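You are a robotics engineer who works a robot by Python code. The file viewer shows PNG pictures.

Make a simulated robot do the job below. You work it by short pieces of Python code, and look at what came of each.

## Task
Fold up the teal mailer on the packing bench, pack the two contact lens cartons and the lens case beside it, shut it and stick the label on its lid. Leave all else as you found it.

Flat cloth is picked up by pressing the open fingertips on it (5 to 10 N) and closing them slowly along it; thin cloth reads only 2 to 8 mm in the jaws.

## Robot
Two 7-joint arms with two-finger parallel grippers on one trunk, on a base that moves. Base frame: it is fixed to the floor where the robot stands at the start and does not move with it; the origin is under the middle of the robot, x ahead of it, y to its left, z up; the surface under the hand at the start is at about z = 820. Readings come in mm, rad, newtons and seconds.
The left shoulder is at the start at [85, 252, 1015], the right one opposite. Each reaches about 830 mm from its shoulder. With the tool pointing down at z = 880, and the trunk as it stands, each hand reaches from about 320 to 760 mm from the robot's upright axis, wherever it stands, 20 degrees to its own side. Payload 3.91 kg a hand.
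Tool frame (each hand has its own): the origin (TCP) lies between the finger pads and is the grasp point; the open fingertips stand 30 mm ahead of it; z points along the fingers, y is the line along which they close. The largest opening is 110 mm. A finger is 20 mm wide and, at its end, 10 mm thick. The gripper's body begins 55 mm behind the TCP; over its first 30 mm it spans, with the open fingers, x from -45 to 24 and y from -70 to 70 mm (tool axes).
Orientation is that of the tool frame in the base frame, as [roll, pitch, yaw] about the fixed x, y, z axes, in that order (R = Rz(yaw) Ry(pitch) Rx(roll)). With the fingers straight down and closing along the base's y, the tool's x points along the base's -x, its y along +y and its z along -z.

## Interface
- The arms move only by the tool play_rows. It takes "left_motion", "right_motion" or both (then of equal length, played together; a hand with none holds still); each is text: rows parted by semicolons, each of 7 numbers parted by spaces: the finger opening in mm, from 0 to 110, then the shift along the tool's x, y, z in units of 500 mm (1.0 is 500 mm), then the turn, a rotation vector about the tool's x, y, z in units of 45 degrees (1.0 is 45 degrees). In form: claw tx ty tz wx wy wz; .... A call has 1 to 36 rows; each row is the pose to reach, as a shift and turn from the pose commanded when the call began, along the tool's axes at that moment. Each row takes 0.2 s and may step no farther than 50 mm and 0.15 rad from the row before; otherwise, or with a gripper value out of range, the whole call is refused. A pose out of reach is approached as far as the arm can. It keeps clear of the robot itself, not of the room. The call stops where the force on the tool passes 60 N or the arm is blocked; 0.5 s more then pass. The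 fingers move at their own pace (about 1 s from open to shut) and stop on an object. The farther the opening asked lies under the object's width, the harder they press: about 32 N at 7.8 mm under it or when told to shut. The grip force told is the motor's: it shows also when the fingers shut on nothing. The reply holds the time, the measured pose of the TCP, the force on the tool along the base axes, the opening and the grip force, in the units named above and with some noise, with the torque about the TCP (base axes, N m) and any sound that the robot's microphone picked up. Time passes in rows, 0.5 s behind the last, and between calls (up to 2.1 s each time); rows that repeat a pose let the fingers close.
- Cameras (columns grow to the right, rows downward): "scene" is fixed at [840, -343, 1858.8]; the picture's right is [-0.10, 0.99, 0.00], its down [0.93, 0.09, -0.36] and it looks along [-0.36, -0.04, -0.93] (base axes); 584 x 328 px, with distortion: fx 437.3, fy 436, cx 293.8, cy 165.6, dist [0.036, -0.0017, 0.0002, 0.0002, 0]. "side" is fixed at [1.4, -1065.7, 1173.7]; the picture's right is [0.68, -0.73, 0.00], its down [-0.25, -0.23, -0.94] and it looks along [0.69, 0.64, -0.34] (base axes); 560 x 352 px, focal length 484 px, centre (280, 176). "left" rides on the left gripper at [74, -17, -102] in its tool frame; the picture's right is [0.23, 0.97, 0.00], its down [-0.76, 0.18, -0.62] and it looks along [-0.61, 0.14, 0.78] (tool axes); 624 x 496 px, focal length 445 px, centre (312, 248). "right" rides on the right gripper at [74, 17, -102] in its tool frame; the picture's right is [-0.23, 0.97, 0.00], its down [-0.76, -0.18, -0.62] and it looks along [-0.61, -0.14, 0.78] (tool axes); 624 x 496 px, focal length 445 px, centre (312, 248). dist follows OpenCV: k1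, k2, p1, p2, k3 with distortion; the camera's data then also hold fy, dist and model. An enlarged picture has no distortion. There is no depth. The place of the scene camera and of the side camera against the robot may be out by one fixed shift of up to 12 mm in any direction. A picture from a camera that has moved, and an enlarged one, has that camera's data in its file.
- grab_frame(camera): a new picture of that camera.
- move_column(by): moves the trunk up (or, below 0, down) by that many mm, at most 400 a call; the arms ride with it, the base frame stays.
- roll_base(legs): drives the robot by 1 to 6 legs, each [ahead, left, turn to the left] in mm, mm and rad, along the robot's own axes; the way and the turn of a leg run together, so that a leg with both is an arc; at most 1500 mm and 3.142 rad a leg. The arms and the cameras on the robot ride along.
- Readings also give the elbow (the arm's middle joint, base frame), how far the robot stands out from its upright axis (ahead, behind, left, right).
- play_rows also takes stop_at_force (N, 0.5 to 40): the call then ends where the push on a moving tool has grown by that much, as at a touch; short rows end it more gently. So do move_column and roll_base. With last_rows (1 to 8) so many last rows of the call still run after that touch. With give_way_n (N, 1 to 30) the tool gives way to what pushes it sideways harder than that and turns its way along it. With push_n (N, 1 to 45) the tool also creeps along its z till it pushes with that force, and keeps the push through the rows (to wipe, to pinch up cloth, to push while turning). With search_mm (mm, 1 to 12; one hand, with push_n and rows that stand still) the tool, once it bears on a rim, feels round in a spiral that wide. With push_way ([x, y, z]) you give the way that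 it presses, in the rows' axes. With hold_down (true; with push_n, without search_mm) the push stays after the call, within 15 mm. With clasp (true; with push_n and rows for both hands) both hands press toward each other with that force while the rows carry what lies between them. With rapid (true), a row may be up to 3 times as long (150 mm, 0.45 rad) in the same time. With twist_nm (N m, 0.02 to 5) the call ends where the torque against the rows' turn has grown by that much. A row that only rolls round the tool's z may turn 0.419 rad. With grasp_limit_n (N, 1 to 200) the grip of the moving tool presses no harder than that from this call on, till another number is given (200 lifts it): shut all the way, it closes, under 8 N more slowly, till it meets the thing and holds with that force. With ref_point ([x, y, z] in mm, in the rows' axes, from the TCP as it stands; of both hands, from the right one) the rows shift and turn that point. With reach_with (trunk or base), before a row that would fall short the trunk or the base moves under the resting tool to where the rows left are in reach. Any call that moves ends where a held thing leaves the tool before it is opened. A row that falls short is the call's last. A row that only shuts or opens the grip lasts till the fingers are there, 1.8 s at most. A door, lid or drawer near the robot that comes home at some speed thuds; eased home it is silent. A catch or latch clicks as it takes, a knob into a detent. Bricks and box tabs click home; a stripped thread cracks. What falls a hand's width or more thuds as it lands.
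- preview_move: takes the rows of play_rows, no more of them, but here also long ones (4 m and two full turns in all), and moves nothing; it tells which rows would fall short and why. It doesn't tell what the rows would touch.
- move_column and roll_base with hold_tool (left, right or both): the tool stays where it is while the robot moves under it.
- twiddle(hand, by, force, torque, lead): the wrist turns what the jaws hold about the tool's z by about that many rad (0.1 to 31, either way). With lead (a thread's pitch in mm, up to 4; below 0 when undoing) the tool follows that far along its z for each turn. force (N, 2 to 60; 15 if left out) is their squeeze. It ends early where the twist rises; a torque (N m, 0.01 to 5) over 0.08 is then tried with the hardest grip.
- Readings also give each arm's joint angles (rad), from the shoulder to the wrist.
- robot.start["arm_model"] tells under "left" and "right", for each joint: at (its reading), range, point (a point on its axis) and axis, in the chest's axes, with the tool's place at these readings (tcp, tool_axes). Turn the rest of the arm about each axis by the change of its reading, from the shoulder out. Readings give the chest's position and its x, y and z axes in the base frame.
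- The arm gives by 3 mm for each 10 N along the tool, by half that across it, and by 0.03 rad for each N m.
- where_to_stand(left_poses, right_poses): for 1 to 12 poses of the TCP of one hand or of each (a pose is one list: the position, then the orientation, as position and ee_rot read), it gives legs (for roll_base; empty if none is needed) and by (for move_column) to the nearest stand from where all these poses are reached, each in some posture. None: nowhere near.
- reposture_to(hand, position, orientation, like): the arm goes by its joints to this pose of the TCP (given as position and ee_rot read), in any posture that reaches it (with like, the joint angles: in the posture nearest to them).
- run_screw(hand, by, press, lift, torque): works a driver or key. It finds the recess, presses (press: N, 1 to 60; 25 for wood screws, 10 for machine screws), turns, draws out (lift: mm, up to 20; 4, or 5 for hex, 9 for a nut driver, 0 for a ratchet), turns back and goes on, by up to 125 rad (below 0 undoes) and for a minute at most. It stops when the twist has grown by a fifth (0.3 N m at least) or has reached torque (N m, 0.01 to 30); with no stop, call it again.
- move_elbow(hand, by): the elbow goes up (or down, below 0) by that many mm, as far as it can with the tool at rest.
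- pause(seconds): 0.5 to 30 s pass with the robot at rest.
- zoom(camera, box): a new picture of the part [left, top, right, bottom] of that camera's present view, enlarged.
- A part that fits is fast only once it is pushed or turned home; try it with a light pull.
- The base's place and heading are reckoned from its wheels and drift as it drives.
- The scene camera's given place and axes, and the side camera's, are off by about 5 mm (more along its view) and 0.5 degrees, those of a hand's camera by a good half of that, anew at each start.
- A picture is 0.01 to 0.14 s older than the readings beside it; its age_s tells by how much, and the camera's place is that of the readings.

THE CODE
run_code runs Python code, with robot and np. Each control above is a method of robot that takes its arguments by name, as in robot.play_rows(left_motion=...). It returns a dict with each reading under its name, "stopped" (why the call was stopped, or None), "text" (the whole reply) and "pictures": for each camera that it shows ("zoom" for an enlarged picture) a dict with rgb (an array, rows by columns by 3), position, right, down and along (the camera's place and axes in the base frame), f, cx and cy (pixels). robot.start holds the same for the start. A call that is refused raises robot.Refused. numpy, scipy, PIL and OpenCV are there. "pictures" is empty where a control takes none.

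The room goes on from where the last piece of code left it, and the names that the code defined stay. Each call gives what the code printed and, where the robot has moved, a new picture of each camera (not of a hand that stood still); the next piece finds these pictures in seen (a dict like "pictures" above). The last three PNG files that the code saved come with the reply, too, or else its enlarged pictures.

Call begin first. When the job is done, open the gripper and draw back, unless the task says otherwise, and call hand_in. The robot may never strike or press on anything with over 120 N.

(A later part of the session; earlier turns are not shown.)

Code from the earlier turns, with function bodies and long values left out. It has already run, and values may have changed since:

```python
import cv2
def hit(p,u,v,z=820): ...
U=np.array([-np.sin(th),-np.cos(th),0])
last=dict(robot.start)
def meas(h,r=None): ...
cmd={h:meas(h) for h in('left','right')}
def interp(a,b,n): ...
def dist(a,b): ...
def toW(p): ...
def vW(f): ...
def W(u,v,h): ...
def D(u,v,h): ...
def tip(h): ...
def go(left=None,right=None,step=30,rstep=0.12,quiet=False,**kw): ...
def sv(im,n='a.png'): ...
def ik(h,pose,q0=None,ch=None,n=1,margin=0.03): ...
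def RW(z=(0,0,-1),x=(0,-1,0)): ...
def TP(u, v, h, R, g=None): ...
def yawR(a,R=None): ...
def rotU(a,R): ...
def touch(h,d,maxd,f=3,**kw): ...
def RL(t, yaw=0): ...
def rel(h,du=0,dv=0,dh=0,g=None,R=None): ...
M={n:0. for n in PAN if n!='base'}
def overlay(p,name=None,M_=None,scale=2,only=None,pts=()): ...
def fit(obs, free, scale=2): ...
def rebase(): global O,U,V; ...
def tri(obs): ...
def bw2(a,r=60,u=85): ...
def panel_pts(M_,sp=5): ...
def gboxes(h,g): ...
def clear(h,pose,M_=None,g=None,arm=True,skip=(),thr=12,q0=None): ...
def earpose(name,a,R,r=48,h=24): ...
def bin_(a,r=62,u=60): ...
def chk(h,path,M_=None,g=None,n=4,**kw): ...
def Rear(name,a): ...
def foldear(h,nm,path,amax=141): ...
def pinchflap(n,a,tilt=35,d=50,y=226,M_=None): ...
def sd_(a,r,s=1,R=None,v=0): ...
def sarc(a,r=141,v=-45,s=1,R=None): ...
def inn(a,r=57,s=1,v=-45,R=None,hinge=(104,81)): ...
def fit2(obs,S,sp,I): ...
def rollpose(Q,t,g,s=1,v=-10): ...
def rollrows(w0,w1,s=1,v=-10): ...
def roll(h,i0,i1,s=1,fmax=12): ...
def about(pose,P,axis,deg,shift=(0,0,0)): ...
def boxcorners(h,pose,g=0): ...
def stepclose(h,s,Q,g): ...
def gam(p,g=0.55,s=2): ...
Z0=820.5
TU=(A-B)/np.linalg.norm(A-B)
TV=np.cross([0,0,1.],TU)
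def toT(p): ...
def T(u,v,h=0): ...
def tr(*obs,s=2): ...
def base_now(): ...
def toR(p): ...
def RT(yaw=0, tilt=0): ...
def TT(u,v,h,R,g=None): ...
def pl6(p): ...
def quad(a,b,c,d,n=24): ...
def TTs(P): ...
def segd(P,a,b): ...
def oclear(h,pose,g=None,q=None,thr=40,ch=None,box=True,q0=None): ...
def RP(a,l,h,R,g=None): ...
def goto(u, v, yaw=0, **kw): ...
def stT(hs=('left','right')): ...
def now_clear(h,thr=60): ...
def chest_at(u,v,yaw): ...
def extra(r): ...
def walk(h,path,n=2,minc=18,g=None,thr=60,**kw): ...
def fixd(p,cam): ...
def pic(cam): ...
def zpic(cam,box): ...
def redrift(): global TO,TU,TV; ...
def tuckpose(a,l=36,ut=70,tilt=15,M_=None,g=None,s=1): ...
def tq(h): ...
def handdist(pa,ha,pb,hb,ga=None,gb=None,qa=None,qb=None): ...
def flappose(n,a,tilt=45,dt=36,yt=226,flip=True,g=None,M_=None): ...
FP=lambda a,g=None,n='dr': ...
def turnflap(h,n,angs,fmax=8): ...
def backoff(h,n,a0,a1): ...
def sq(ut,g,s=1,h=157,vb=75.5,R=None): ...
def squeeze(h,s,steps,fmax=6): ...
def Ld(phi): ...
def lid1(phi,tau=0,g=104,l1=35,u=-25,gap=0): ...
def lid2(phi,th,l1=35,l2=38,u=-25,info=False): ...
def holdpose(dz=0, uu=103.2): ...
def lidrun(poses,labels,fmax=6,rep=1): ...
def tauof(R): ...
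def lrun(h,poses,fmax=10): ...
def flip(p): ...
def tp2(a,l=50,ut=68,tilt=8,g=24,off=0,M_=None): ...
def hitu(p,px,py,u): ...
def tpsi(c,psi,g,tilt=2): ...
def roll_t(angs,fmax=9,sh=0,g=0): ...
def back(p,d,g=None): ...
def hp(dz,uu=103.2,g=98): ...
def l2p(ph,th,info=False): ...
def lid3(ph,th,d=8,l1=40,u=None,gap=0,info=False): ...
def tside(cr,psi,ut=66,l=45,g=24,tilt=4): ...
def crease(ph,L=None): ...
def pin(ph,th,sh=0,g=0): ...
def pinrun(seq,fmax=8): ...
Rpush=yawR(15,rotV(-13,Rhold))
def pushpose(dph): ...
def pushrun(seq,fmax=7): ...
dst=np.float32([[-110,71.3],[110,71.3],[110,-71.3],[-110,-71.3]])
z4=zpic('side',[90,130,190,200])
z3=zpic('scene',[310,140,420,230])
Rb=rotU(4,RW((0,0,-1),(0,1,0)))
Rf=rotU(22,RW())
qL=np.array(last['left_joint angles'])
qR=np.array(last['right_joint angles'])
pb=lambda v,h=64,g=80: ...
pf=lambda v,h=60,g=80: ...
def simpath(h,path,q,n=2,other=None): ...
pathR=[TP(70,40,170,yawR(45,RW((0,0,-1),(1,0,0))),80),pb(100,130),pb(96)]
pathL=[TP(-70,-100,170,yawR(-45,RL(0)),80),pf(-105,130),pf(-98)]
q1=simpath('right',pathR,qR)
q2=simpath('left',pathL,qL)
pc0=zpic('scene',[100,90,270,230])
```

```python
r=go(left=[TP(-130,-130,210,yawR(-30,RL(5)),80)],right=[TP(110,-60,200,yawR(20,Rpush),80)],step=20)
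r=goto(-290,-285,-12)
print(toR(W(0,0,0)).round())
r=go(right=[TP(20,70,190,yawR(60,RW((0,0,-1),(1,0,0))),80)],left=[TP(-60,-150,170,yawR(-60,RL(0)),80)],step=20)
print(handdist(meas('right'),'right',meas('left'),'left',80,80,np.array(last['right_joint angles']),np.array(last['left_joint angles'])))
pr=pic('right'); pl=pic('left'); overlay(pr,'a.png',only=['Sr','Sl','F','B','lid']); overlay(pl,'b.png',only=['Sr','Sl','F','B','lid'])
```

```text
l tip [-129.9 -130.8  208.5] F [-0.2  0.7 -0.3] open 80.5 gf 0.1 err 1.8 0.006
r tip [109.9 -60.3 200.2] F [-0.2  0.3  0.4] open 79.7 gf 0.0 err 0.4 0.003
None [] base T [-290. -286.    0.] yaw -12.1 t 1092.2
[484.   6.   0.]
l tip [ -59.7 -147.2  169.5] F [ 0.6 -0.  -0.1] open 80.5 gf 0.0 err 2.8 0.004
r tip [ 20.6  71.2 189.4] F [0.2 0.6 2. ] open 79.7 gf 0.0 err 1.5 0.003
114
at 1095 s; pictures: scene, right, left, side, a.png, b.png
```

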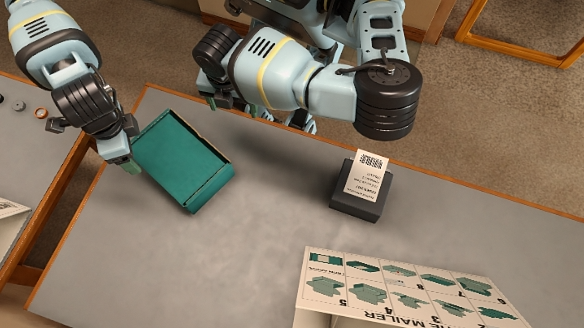

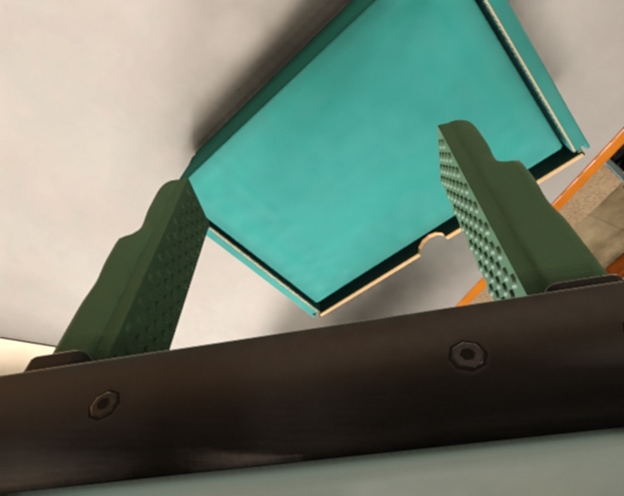

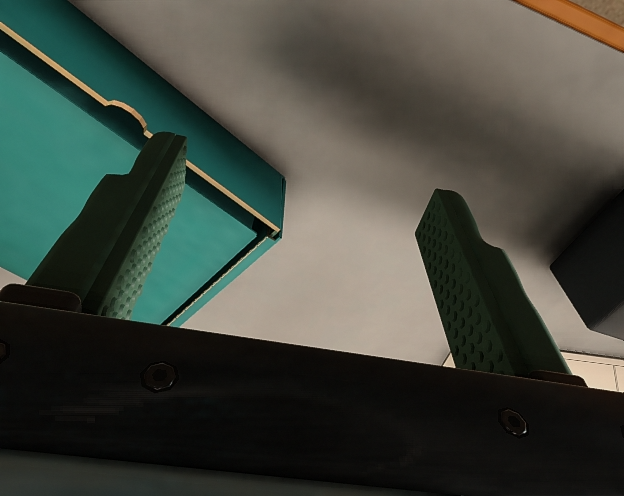

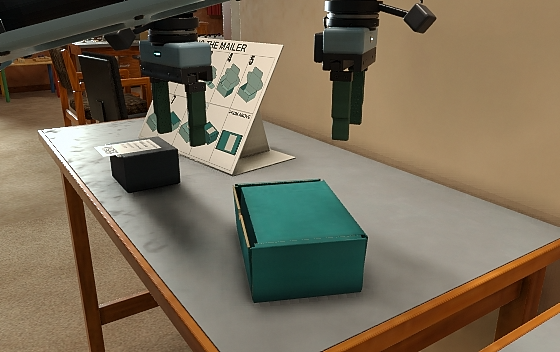

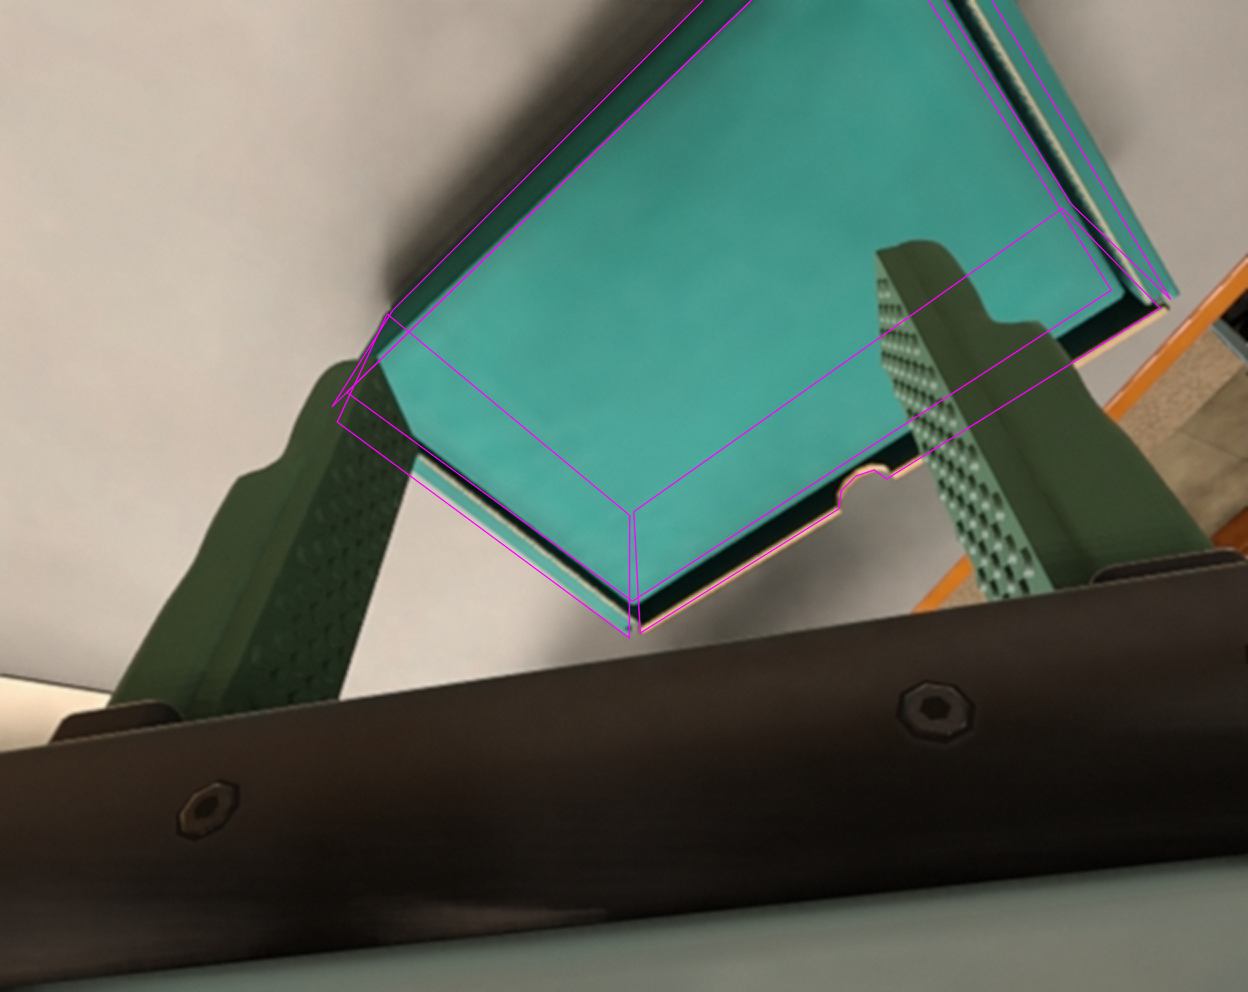

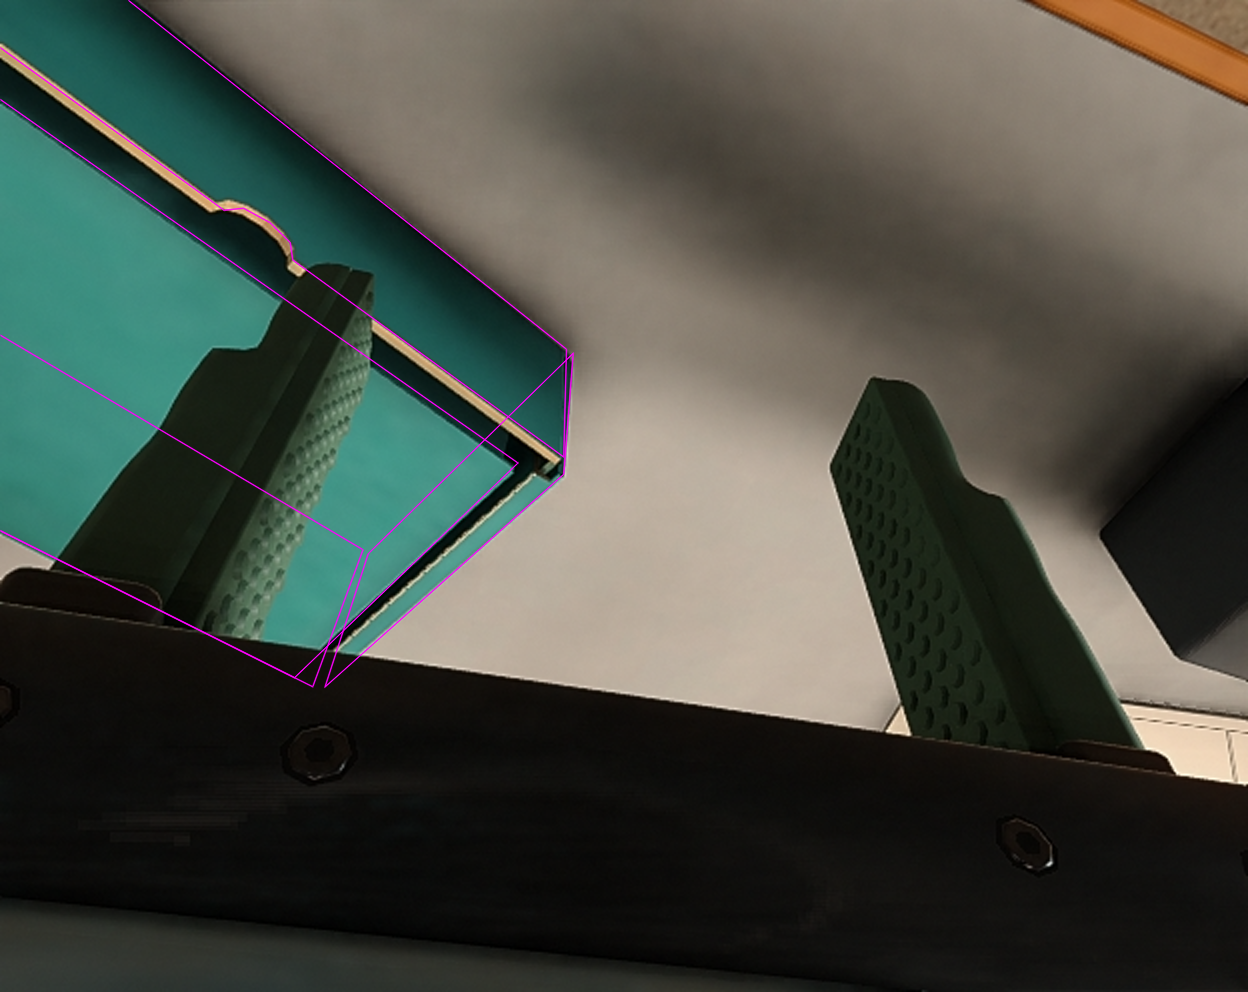

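```python
Rb=RW((0,0,-1),(0,1,0)); Rf=rotU(18,RW())
q1=simpath('right',[pb(100,130),pb(96)],np.array(last['right_joint angles']),n=1); q2=simpath('left',[pf(-105,130),pf(-95)],np.array(last['left_joint angles']),n=1)
print(handdist(pb(82),'right',pf(-82),'left',80,80,q1,q2))
r=go(right=[pb(100,130),pb(96)],left=[pf(-105,130),pf(-95)],step=12)
r=go(right=[pb(90)]*2,left=[pf(-88)]*2,step=4)
def sqz(vb,vf):
    r=go(right=[pb(vb)]*4,left=[pf(vf)]*4,step=2,quiet=True)
    print(vb,vf,'R',tip('right').round(1),vW(last['right_force']).round(1),'L',tip('left').round(1),vW(last['left_force']).round(1)); return max(np.linalg.norm(last['right_force']),np.linalg.norm(last['left_force']))
for vb,vf in ((88,-86),(86,-84),(84,-82.5),(82.5,-81)):
    if sqz(vb,vf)>10: break
pc=zpic('scene',[100,90,270,230]); sv(gam(pc,0.6,2),'a.png')
ps=zpic('side',[200,140,400,310]); sv(gam(ps,0.6,2),'c.png')
```

```text
r [ -0. 100. 130.] [ 2.16  0.1  -1.73  1.13 -1.39  1.5   1.21] []
r [ 0. 96. 64.] [ 2.06  0.1  -1.78  1.14 -1.45  1.4   1.23] [(10, 'tipA', 'box')]
l [   0. -105.  130.] [ 2.46  0.3  -1.91  2.26 -1.69  1.2  -1.37] []
l [  0. -95.  60.] [ 2.33  0.25 -2.04  2.21 -1.9   1.14 -1.3 ] [(12, 'tipA', 'box')]
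101
l tip [  0.4 -94.2  58.1] F [-0.6 -0.   0.3] open 80.5 gf 0.1 err 2.1 0.002
r tip [ 1.5 95.2 63.3] F [ 0.2 -0.5 -0.6] open 79.7 gf 0.2 err 1.8 0.007
l tip [  0.3 -86.4  59.8] F [ 0.6 -0.4  0.1] open 80.5 gf 0.1 err 1.7 0.002
r tip [ 0.7 89.5 63.5] F [ 1.2 -0.6 -0.8] open 79.7 gf 0.0 err 1.0 0.007
88 -86 R [ 0.8 87.8 61.8] [-0.2 -0.2 -0.3] L [  0.7 -84.6  58. ] [-0.5 -0.6 -1.2]
86 -84 R [ 2.2 87.7 63.4] [ 0.   1.  -0.6] L [  0.4 -82.1  59.6] [-0.5 -1.6 -0.3]
84 -82.5 R [ 0.5 85.1 62.9] [-0.9  2.8 -0.6] L [  0.7 -81.5  60. ] [ 0.7 -2.6  0.2]
82.5 -81 R [ 0.6 84.4 63.5] [ 0.4  1.9 -0.1] L [  0.1 -79.8  60.2] [-0.  -2.1 -0.5]
at 1102 s; pictures: scene, right, left, side, a.png, c.png
```

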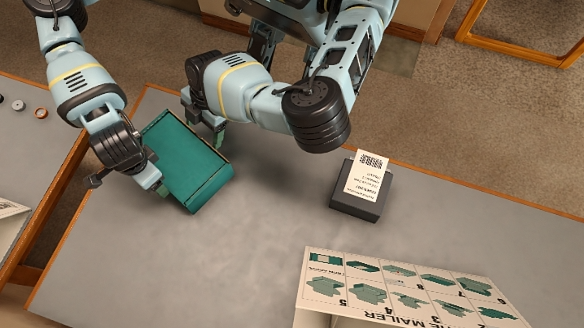

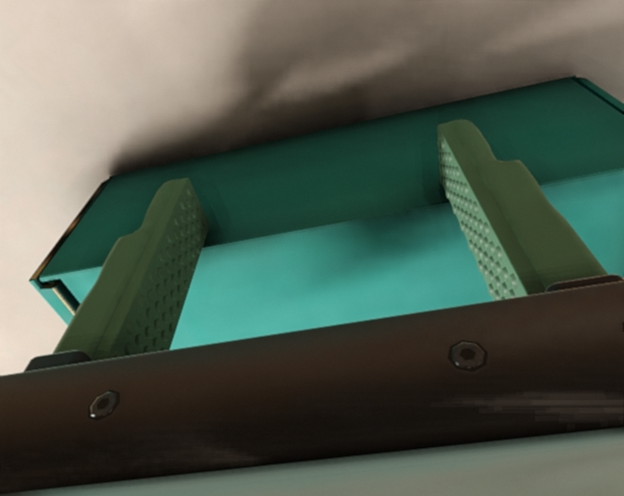

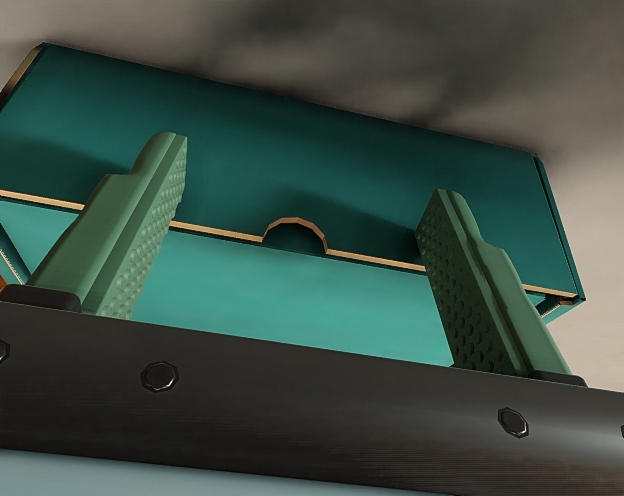

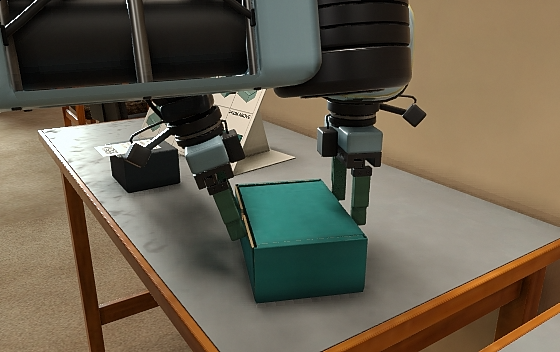

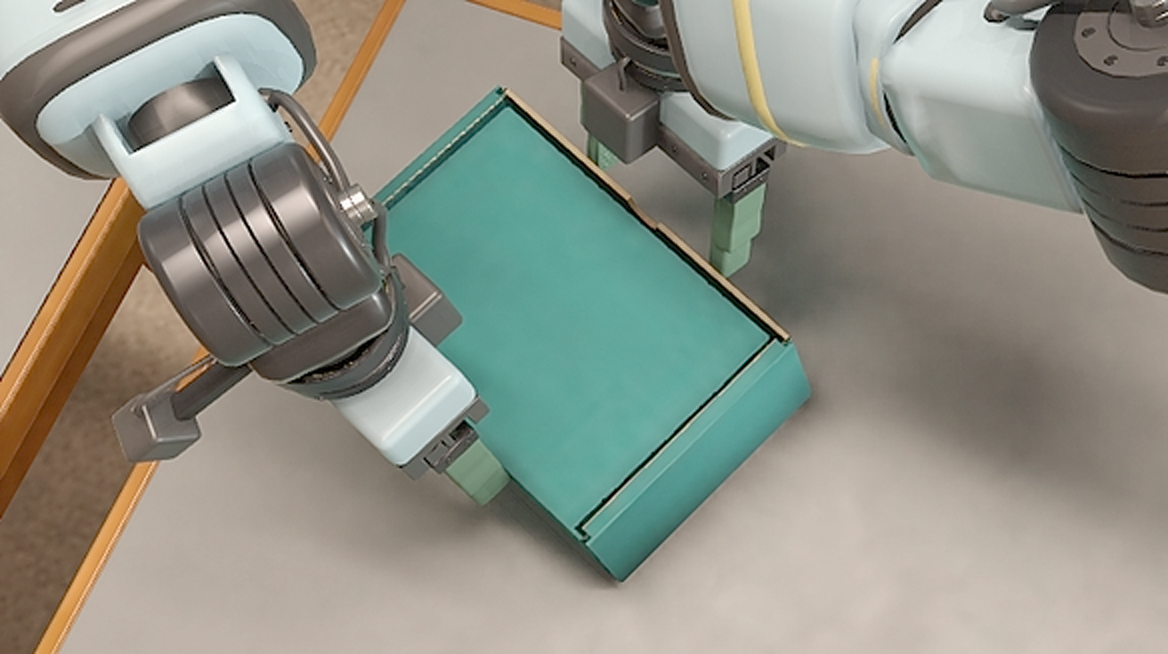

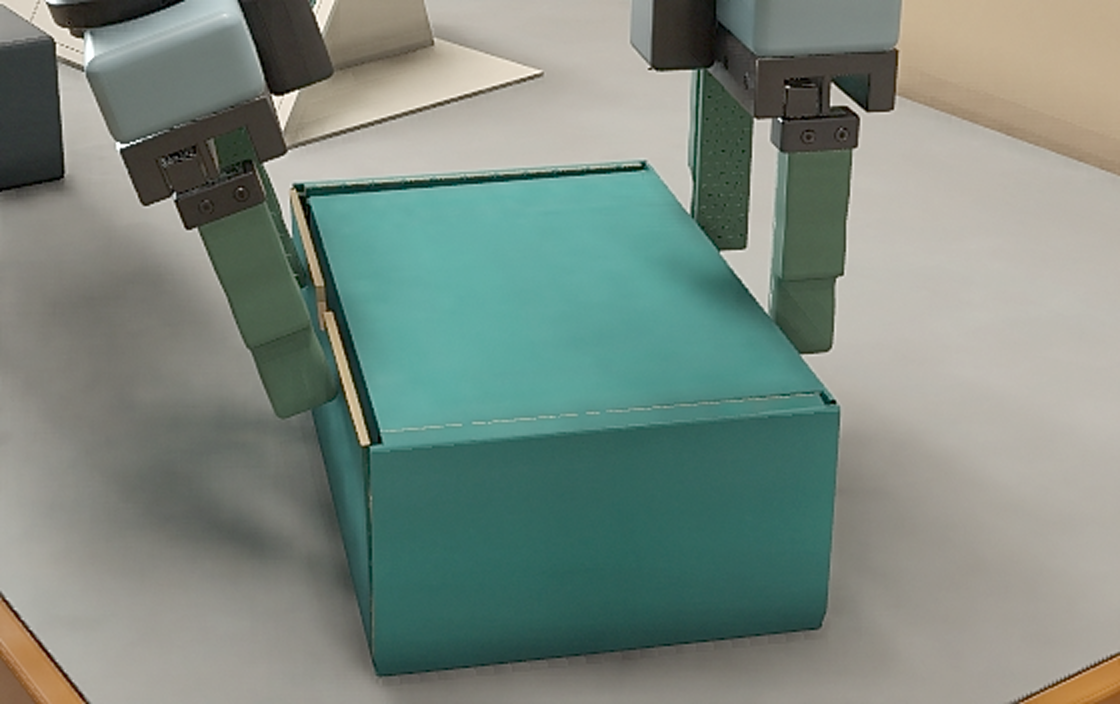

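```python
for vb,vf in ((81.3,-80.3),(80.3,-79.5)):
    if sqz(vb,vf)>8: break
ps=zpic('side',[200,140,400,310]); sv(gam(ps,0.6,2),'c.png')
yawT=np.degrees(np.arctan2(U@TV,U@TU)); print('box yaw in T',yawT)
PR,PL=pb(81.5),pf(-80.5); cT=toT(W(0,0,0)); sh=vW(T(-225,160,0)-W(0,0,0)); print(cT,sh)
for f in (0.2,0.4,0.6,0.8,1.0):
    a=about(PR,(0,0,0),(0,0,1),-yawT*f,shift=sh*f); b=about(PL,(0,0,0),(0,0,1),-yawT*f,shift=sh*f)
    r=go(right=[a],left=[b],step=4,rstep=0.03,quiet=True)
    print(f,vW(last['right_force']).round(1),vW(last['left_force']).round(1),np.round(last['right_joint angles'],2),np.round(last['left_joint angles'],2))
    if r['stopped'] or np.linalg.norm(last['right_force'])>15: break
```

```text
81.3 -80.3 R [ 1.7 82.4 63.3] [-0.8  3.4 -0.7] L [ -0.1 -78.9  58.3] [-0.3 -3.  -0.2]
80.3 -79.5 R [ 2.  82.  64.8] [-0.1  4.2 -0.6] L [ -0.  -78.9  58.3] [-0.9 -4.  -0.6]
box yaw in T -23.49135346985769
[-194.6580156   189.04591751    0.        ] [-16.24923534 -38.73323757   0.        ]
0.2 [0.5 4.  3.6] [-0.4 -1.2 -0.6] [ 2.06  0.1  -1.78  1.23 -1.47  1.39  1.23] [ 2.31  0.22 -2.04  2.17 -1.88  1.16 -1.25]
0.4 [0.2 0.  0. ] [-0.3 -0.3  1. ] [ 2.05  0.08 -1.78  1.23 -1.47  1.4   1.18] [ 2.3   0.2  -2.02  2.17 -1.87  1.2  -1.14]
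0.6 [-0.8  1.4  0. ] [ 0.4 -1.8  0.3] [ 2.05  0.06 -1.77  1.24 -1.47  1.4   1.13] [ 2.3   0.17 -2.01  2.17 -1.85  1.24 -1.04]
0.8 [-0.2  1.7 -0.3] [ 0.5 -0.2  0.7] [ 2.05  0.04 -1.77  1.24 -1.48  1.4   1.06] [ 2.29  0.14 -2.    2.16 -1.83  1.28 -0.95]
1.0 [-0.3  0.9  0. ] [ 0.4 -1.6 -0.3] [ 2.05  0.02 -1.76  1.25 -1.48  1.4   1.01] [ 2.28  0.12 -1.98  2.16 -1.81  1.31 -0.86]
at 1110 s; pictures: scene, right, left, side, c.png
```

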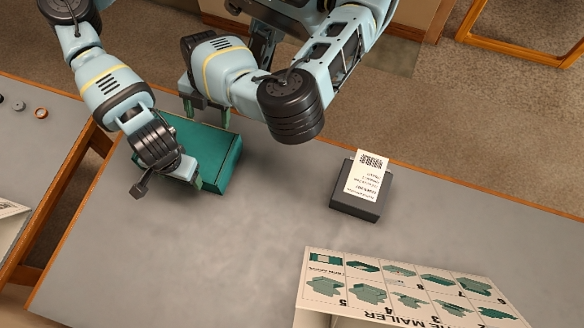

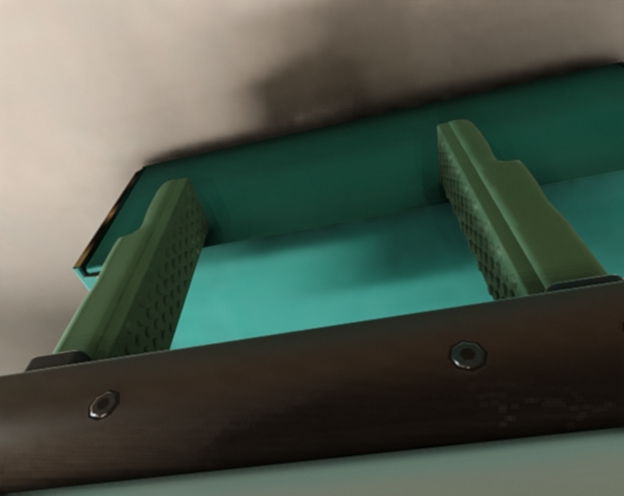

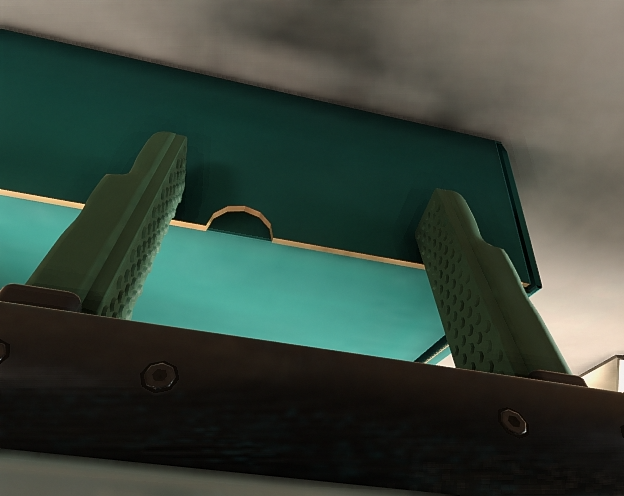

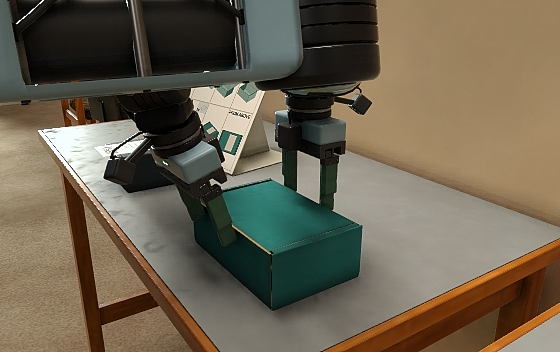

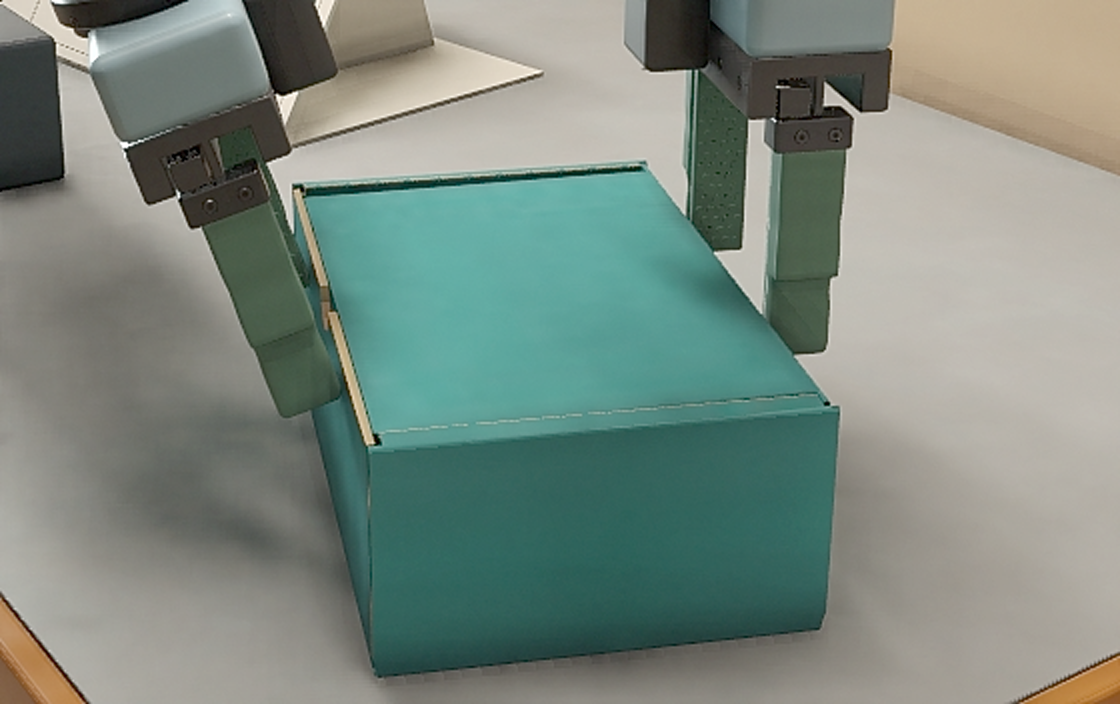

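```python
M.update(u=sh[0],v=sh[1],yaw=-yawT); rebase()
Rb=RW((0,0,-1),(0,1,0)); Rf=rotU(18,RW())
print(dist(cmd['right'],pb(81.5)[:2]),dist(cmd['left'],pf(-80.5)[:2]))
for vb,vf in ((80.5,-79.5),(79.5,-78.7)):
    if sqz(vb,vf)>6: break
r=go(right=[pb(84),pb(97)],left=[pf(-83),pf(-96)],step=3)
r=go(right=[pb(100,130),TP(150,60,190,yawR(45,RW((0,0,-1),(1,0,0))),62)],left=[pf(-105,130),TP(-130,-110,190,yawR(-45,RL(0)),62)],step=20)
robot.pause(seconds=3)
pc=zpic('scene',[110,90,280,230]); sv(gam(pc,0.6,2),'a.png')
ps=zpic('side',[180,150,380,320]); sv(gam(ps,0.6,2),'c.png')
```

```text
(np.float64(1.1368683772161603e-13), 1.1664461785169893e-17) (np.float64(5.684341886080802e-14), 5.071066762908366e-17)
80.5 -79.5 R [ 2.2 81.8 64.4] [ 0.9  2.7 -0.7] L [  0.7 -78.7  60.7] [-0.5 -3.   0.3]
79.5 -78.7 R [ 2.3 81.6 64.7] [ 0.   5.9 -0.5] L [  1.  -78.7  60.6] [ 0.8 -6.3 -0.1]
l tip [  0.2 -94.4  59.5] F [-0.4  0.   0. ] open 80.5 gf 0.1 err 1.7 0.007
r tip [ 1.6 96.8 64.9] F [-0.6  0.9 -0.1] open 79.6 gf 0.1 err 1.9 0.007
l tip [-129.  -107.9  189.7] F [ 0.3 -0.   0.3] open 62.4 gf 0.0 err 2.3 0.005
r tip [150.1  59.4 191.1] F [ 0.4 -0.  -0.8] open 61.7 gf 0.1 err 1.3 0.004
at 1120 s; pictures: scene, right, left, side, a.png, c.png
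```

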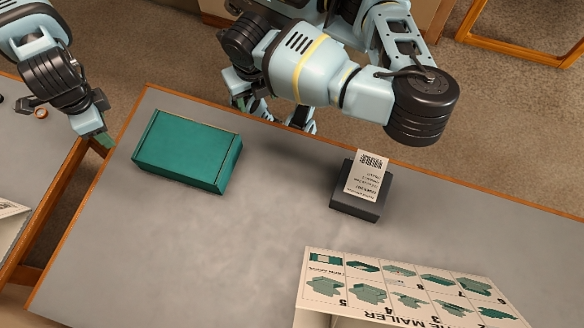

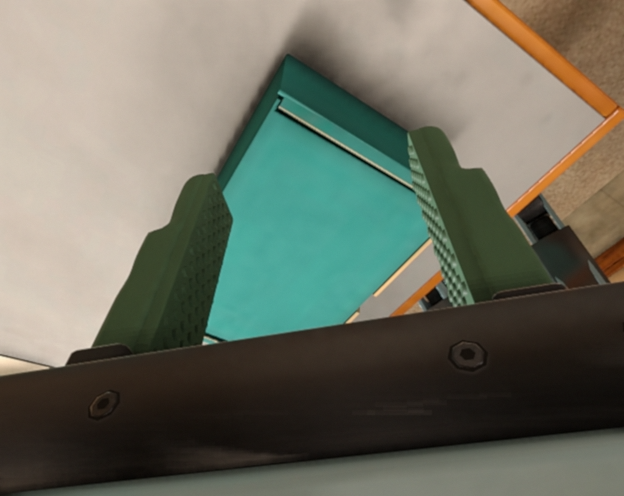

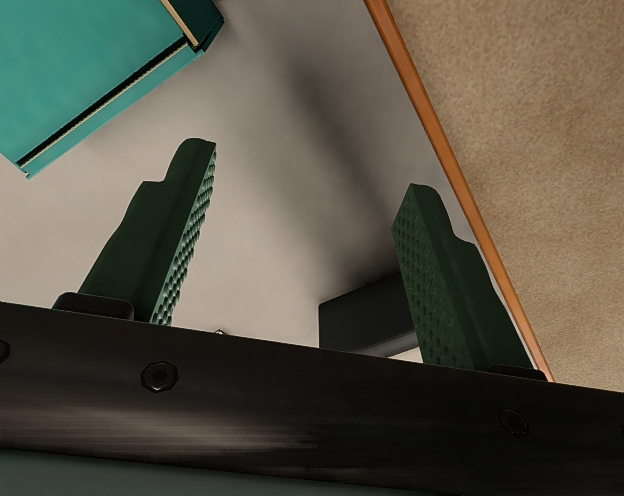

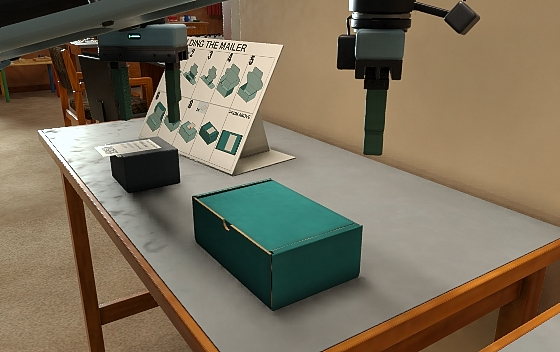

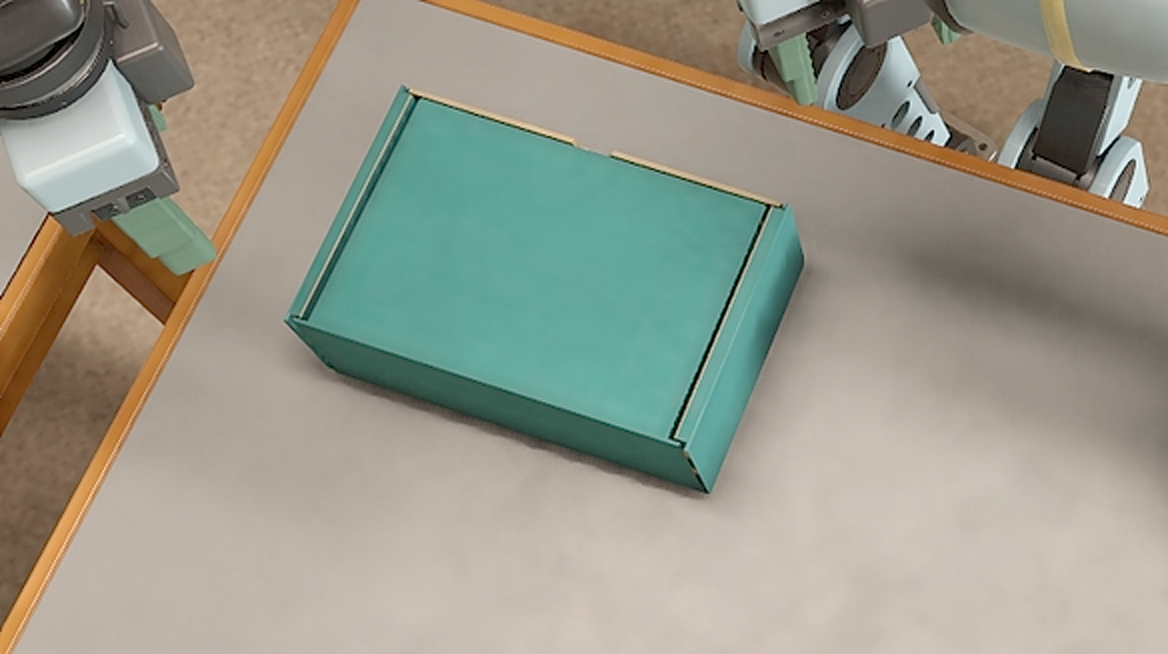

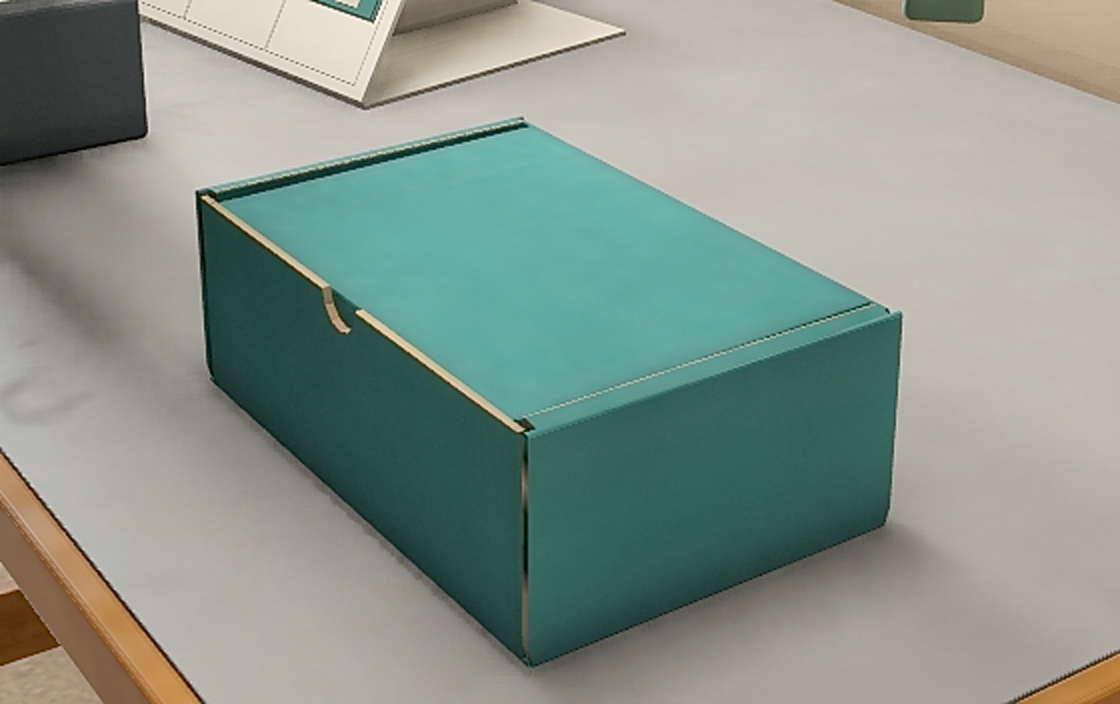

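```python
M.update(F=91,B=91,lid=Ld(92),tuck=90,u=18)
M['lid']=91
obs=[(pc,'Sr',185.5,71,286,320),(pc,'Sr',185.5,-70.5,403,87),(pc,'Sl',-185.5,-70.5,788,204),(pc,'Sl',-185.5,71,687,447),(pc,'Sl',-109,71,709,492),(pc,'Sl',-109,-70.5,804,262)]
pr=pic('right'); pl=pic('left')
obs+=[(pr,'Sr',109,71,578,110),(pr,'Sr',185.5,71,562,182),(pl,'Sl',-185.5,71,58,356),(pl,'Sl',-185.5,-70.5,410,102),(pl,'Sl',-109,-70.5,446,44)]
fit(obs,['u','v','yaw']); rebase(); print(toT(W(0,0,0)),np.degrees(np.arctan2(U@TV,U@TU)))
Rr=RW((0,0,-1),(1,0,0))
r=go(right=[TP(108,0,130,Rr,62),TP(108,0,92,Rr,62)],left=[TP(-108,0,130,RL(0),62),TP(-108,0,92,RL(0),62)],step=15)
pr=pic('right'); pl=pic('left'); overlay(pr,'a.png',only=['spr','lid']); overlay(pl,'b.png',only=['spl','lid'])
```

```text
{'u': 20.4, 'v': -0.4, 'yaw': -0.3} res 8.4
[-204.61213545  159.57110334    0.        ] -0.3422987328510482
l tip [-107.2    2.1   90.2] F [ 0.1 -0.7 -1. ] open 62.4 gf 0.0 err 2.9 0.005
r tip [110.7  -0.7  91.7] F [ 0.3 -0.   0.3] open 61.7 gf 0.1 err 2.9 0.003
at 1122 s; pictures: scene, right, left, side, a.png, b.png
```

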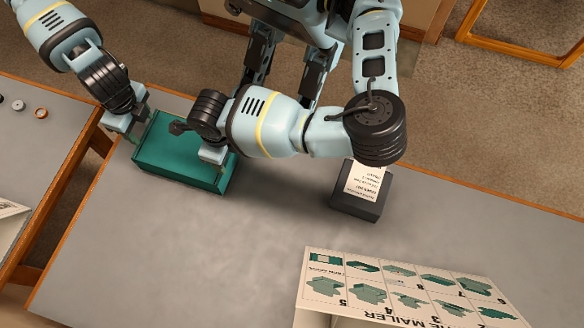

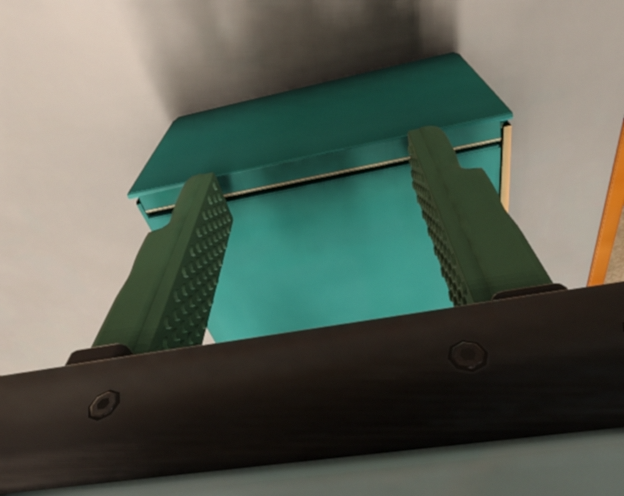

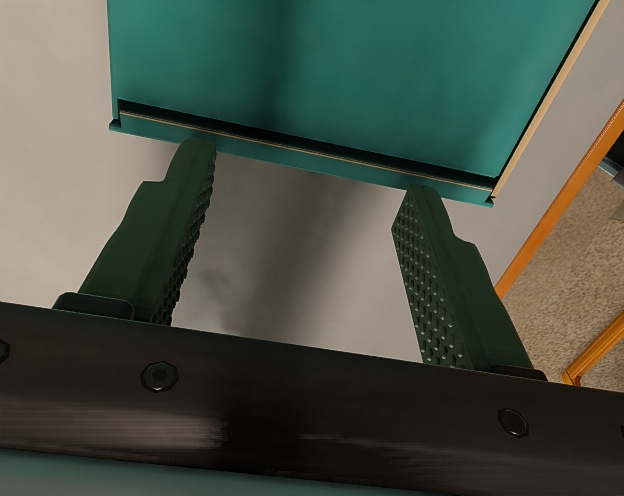

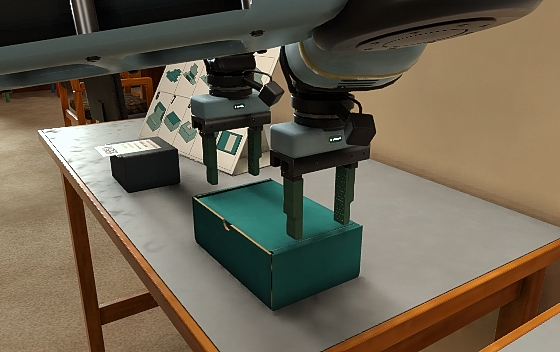

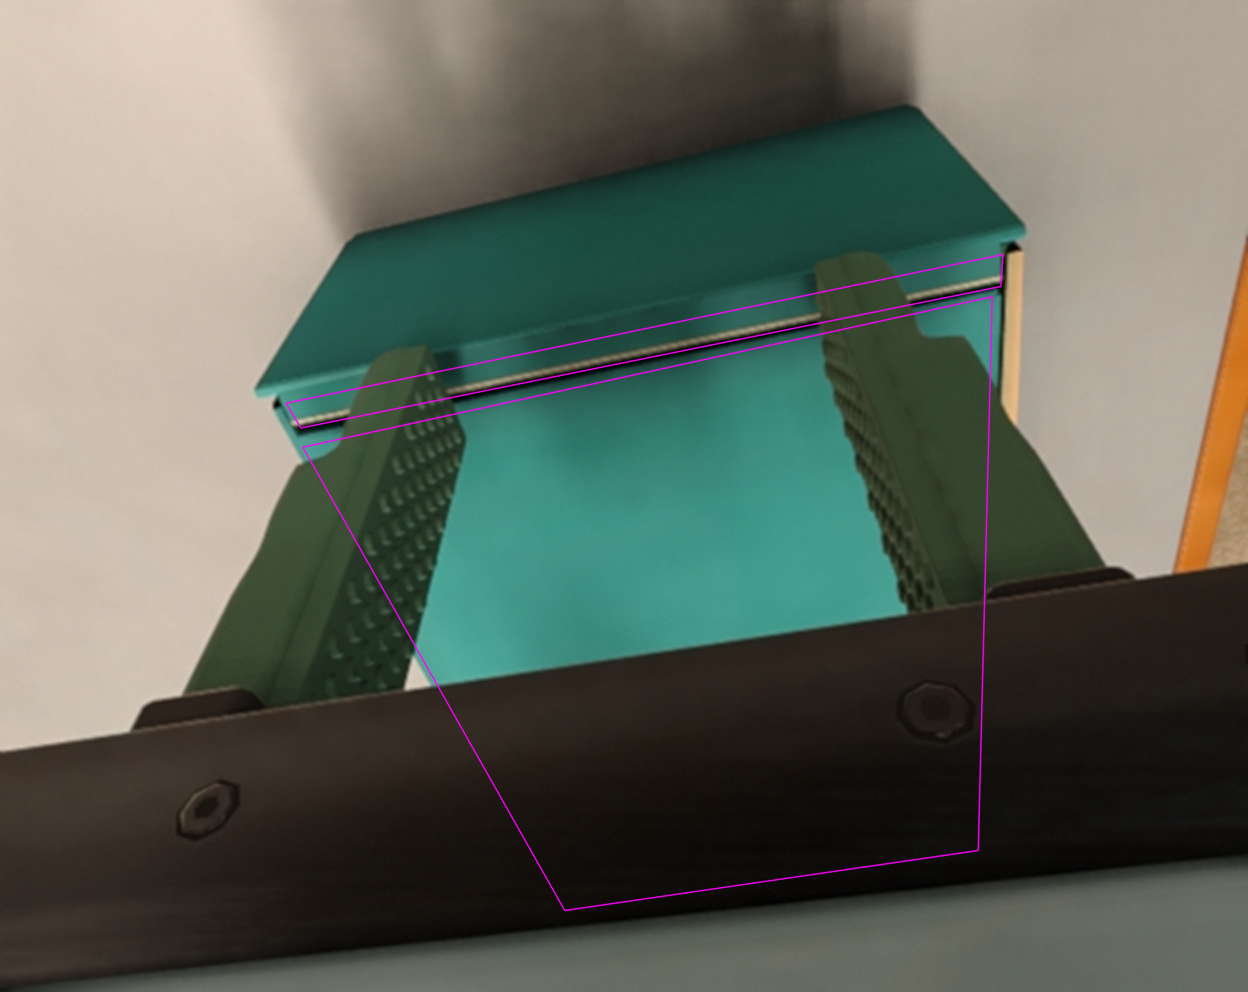

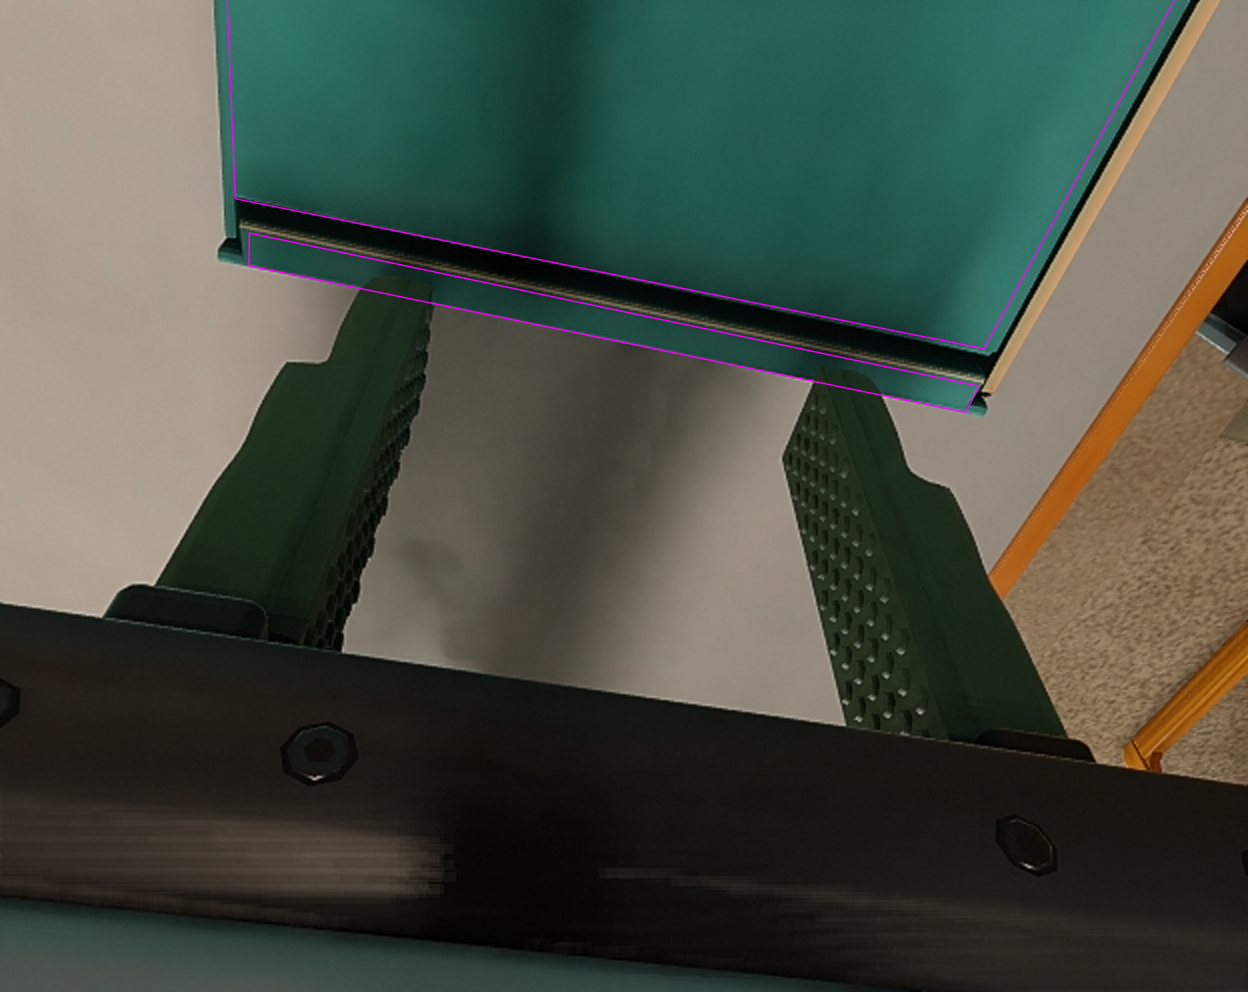

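```python
r=go(right=[TP(106,0,86,Rr,62)],left=[TP(-106.5,-1,86,RL(0),62)],step=5)
for h in ('right','left'):
    r=touch(h,D(0,0,-1),12,f=4); 
    for dz in (3,3,2):
        r=go(**{h:[rel(h,0,0,-dz)]*3},step=3,quiet=True); print(h,tip(h).round(1),vW(last[h+'_force']).round(1),vW(last[h+'_ft_torque']).round(2))
        if last[h+'_force'][2]>13: break
    r=go(**{h:[rel(h,0,0,10),rel(h,0,0,25)]},step=4)
```

```text
l tip [-106.9    1.1   85.5] F [-0.   0.6 -0.3] open 62.4 gf 0.1 err 2.2 0.005
r tip [109.   -1.1  85.5] F [-0.1 -0.6 -0.1] open 61.7 gf 0.0 err 3.3 0.003
  >> ["stopped in row 4 (right hand): the force on the tool changed by as much as was asked; the commanded pose now lies on the row's line, as far along as the tool got"]
STOPPED stopped in row 4 (right hand): the force on the tool changed by as much as was asked; the commanded pose now lies on the row's line, as far along as the tool got
r tip [ 1.064e+02 -1.000e-01  7.860e+01] F [0.5 0.7 1.3] open 61.4 gf 0.1 err 0.0 0.000
right [106.1  -0.   78.3] [0.1 0.  5.4] [-0.03 -0.02  0.01]
right [106.1  -1.9  78.3] [ 1.1 -1.  10.3] [-0.06  0.01  0.01]
right [106.   -1.9  78. ] [ 0.6 -1.3 13.8] [-0.14  0.01  0.01]
r tip [ 1.071e+02 -1.000e-01  9.520e+01] F [-0.4 -0.3  0.2] open 61.9 gf 0.0 err 0.8 0.001
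  >> ["stopped in row 4 (left hand): the force on the tool changed by as much as was asked; the commanded pose now lies on the row's line, as far along as the tool got"]
STOPPED stopped in row 4 (left hand): the force on the tool changed by as much as was asked; the commanded pose now lies on the row's line, as far along as the tool got
l tip [-105.6    1.1   78.5] F [0.3 0.5 0. ] open 62.4 gf 0.1 err 0.0 0.000
left [-105.     1.2   78.2] [-1.2 -0.   6.8] [-0.04 -0.05 -0.01]
left [-105.6    0.    77.4] [-0.3  0.8 11.4] [-0.12 -0.07 -0.02]
left [-1.054e+02 -1.000e-01  7.700e+01] [-0.3 -0.4 15.8] [-0.14 -0.08 -0.03]
l tip [-105.7   -0.2   95.6] F [ 0.2  0.  -1.2] open 62.4 gf 0.0 err 1.3 0.003
at 1134 s; pictures: scene, right, left, side
```

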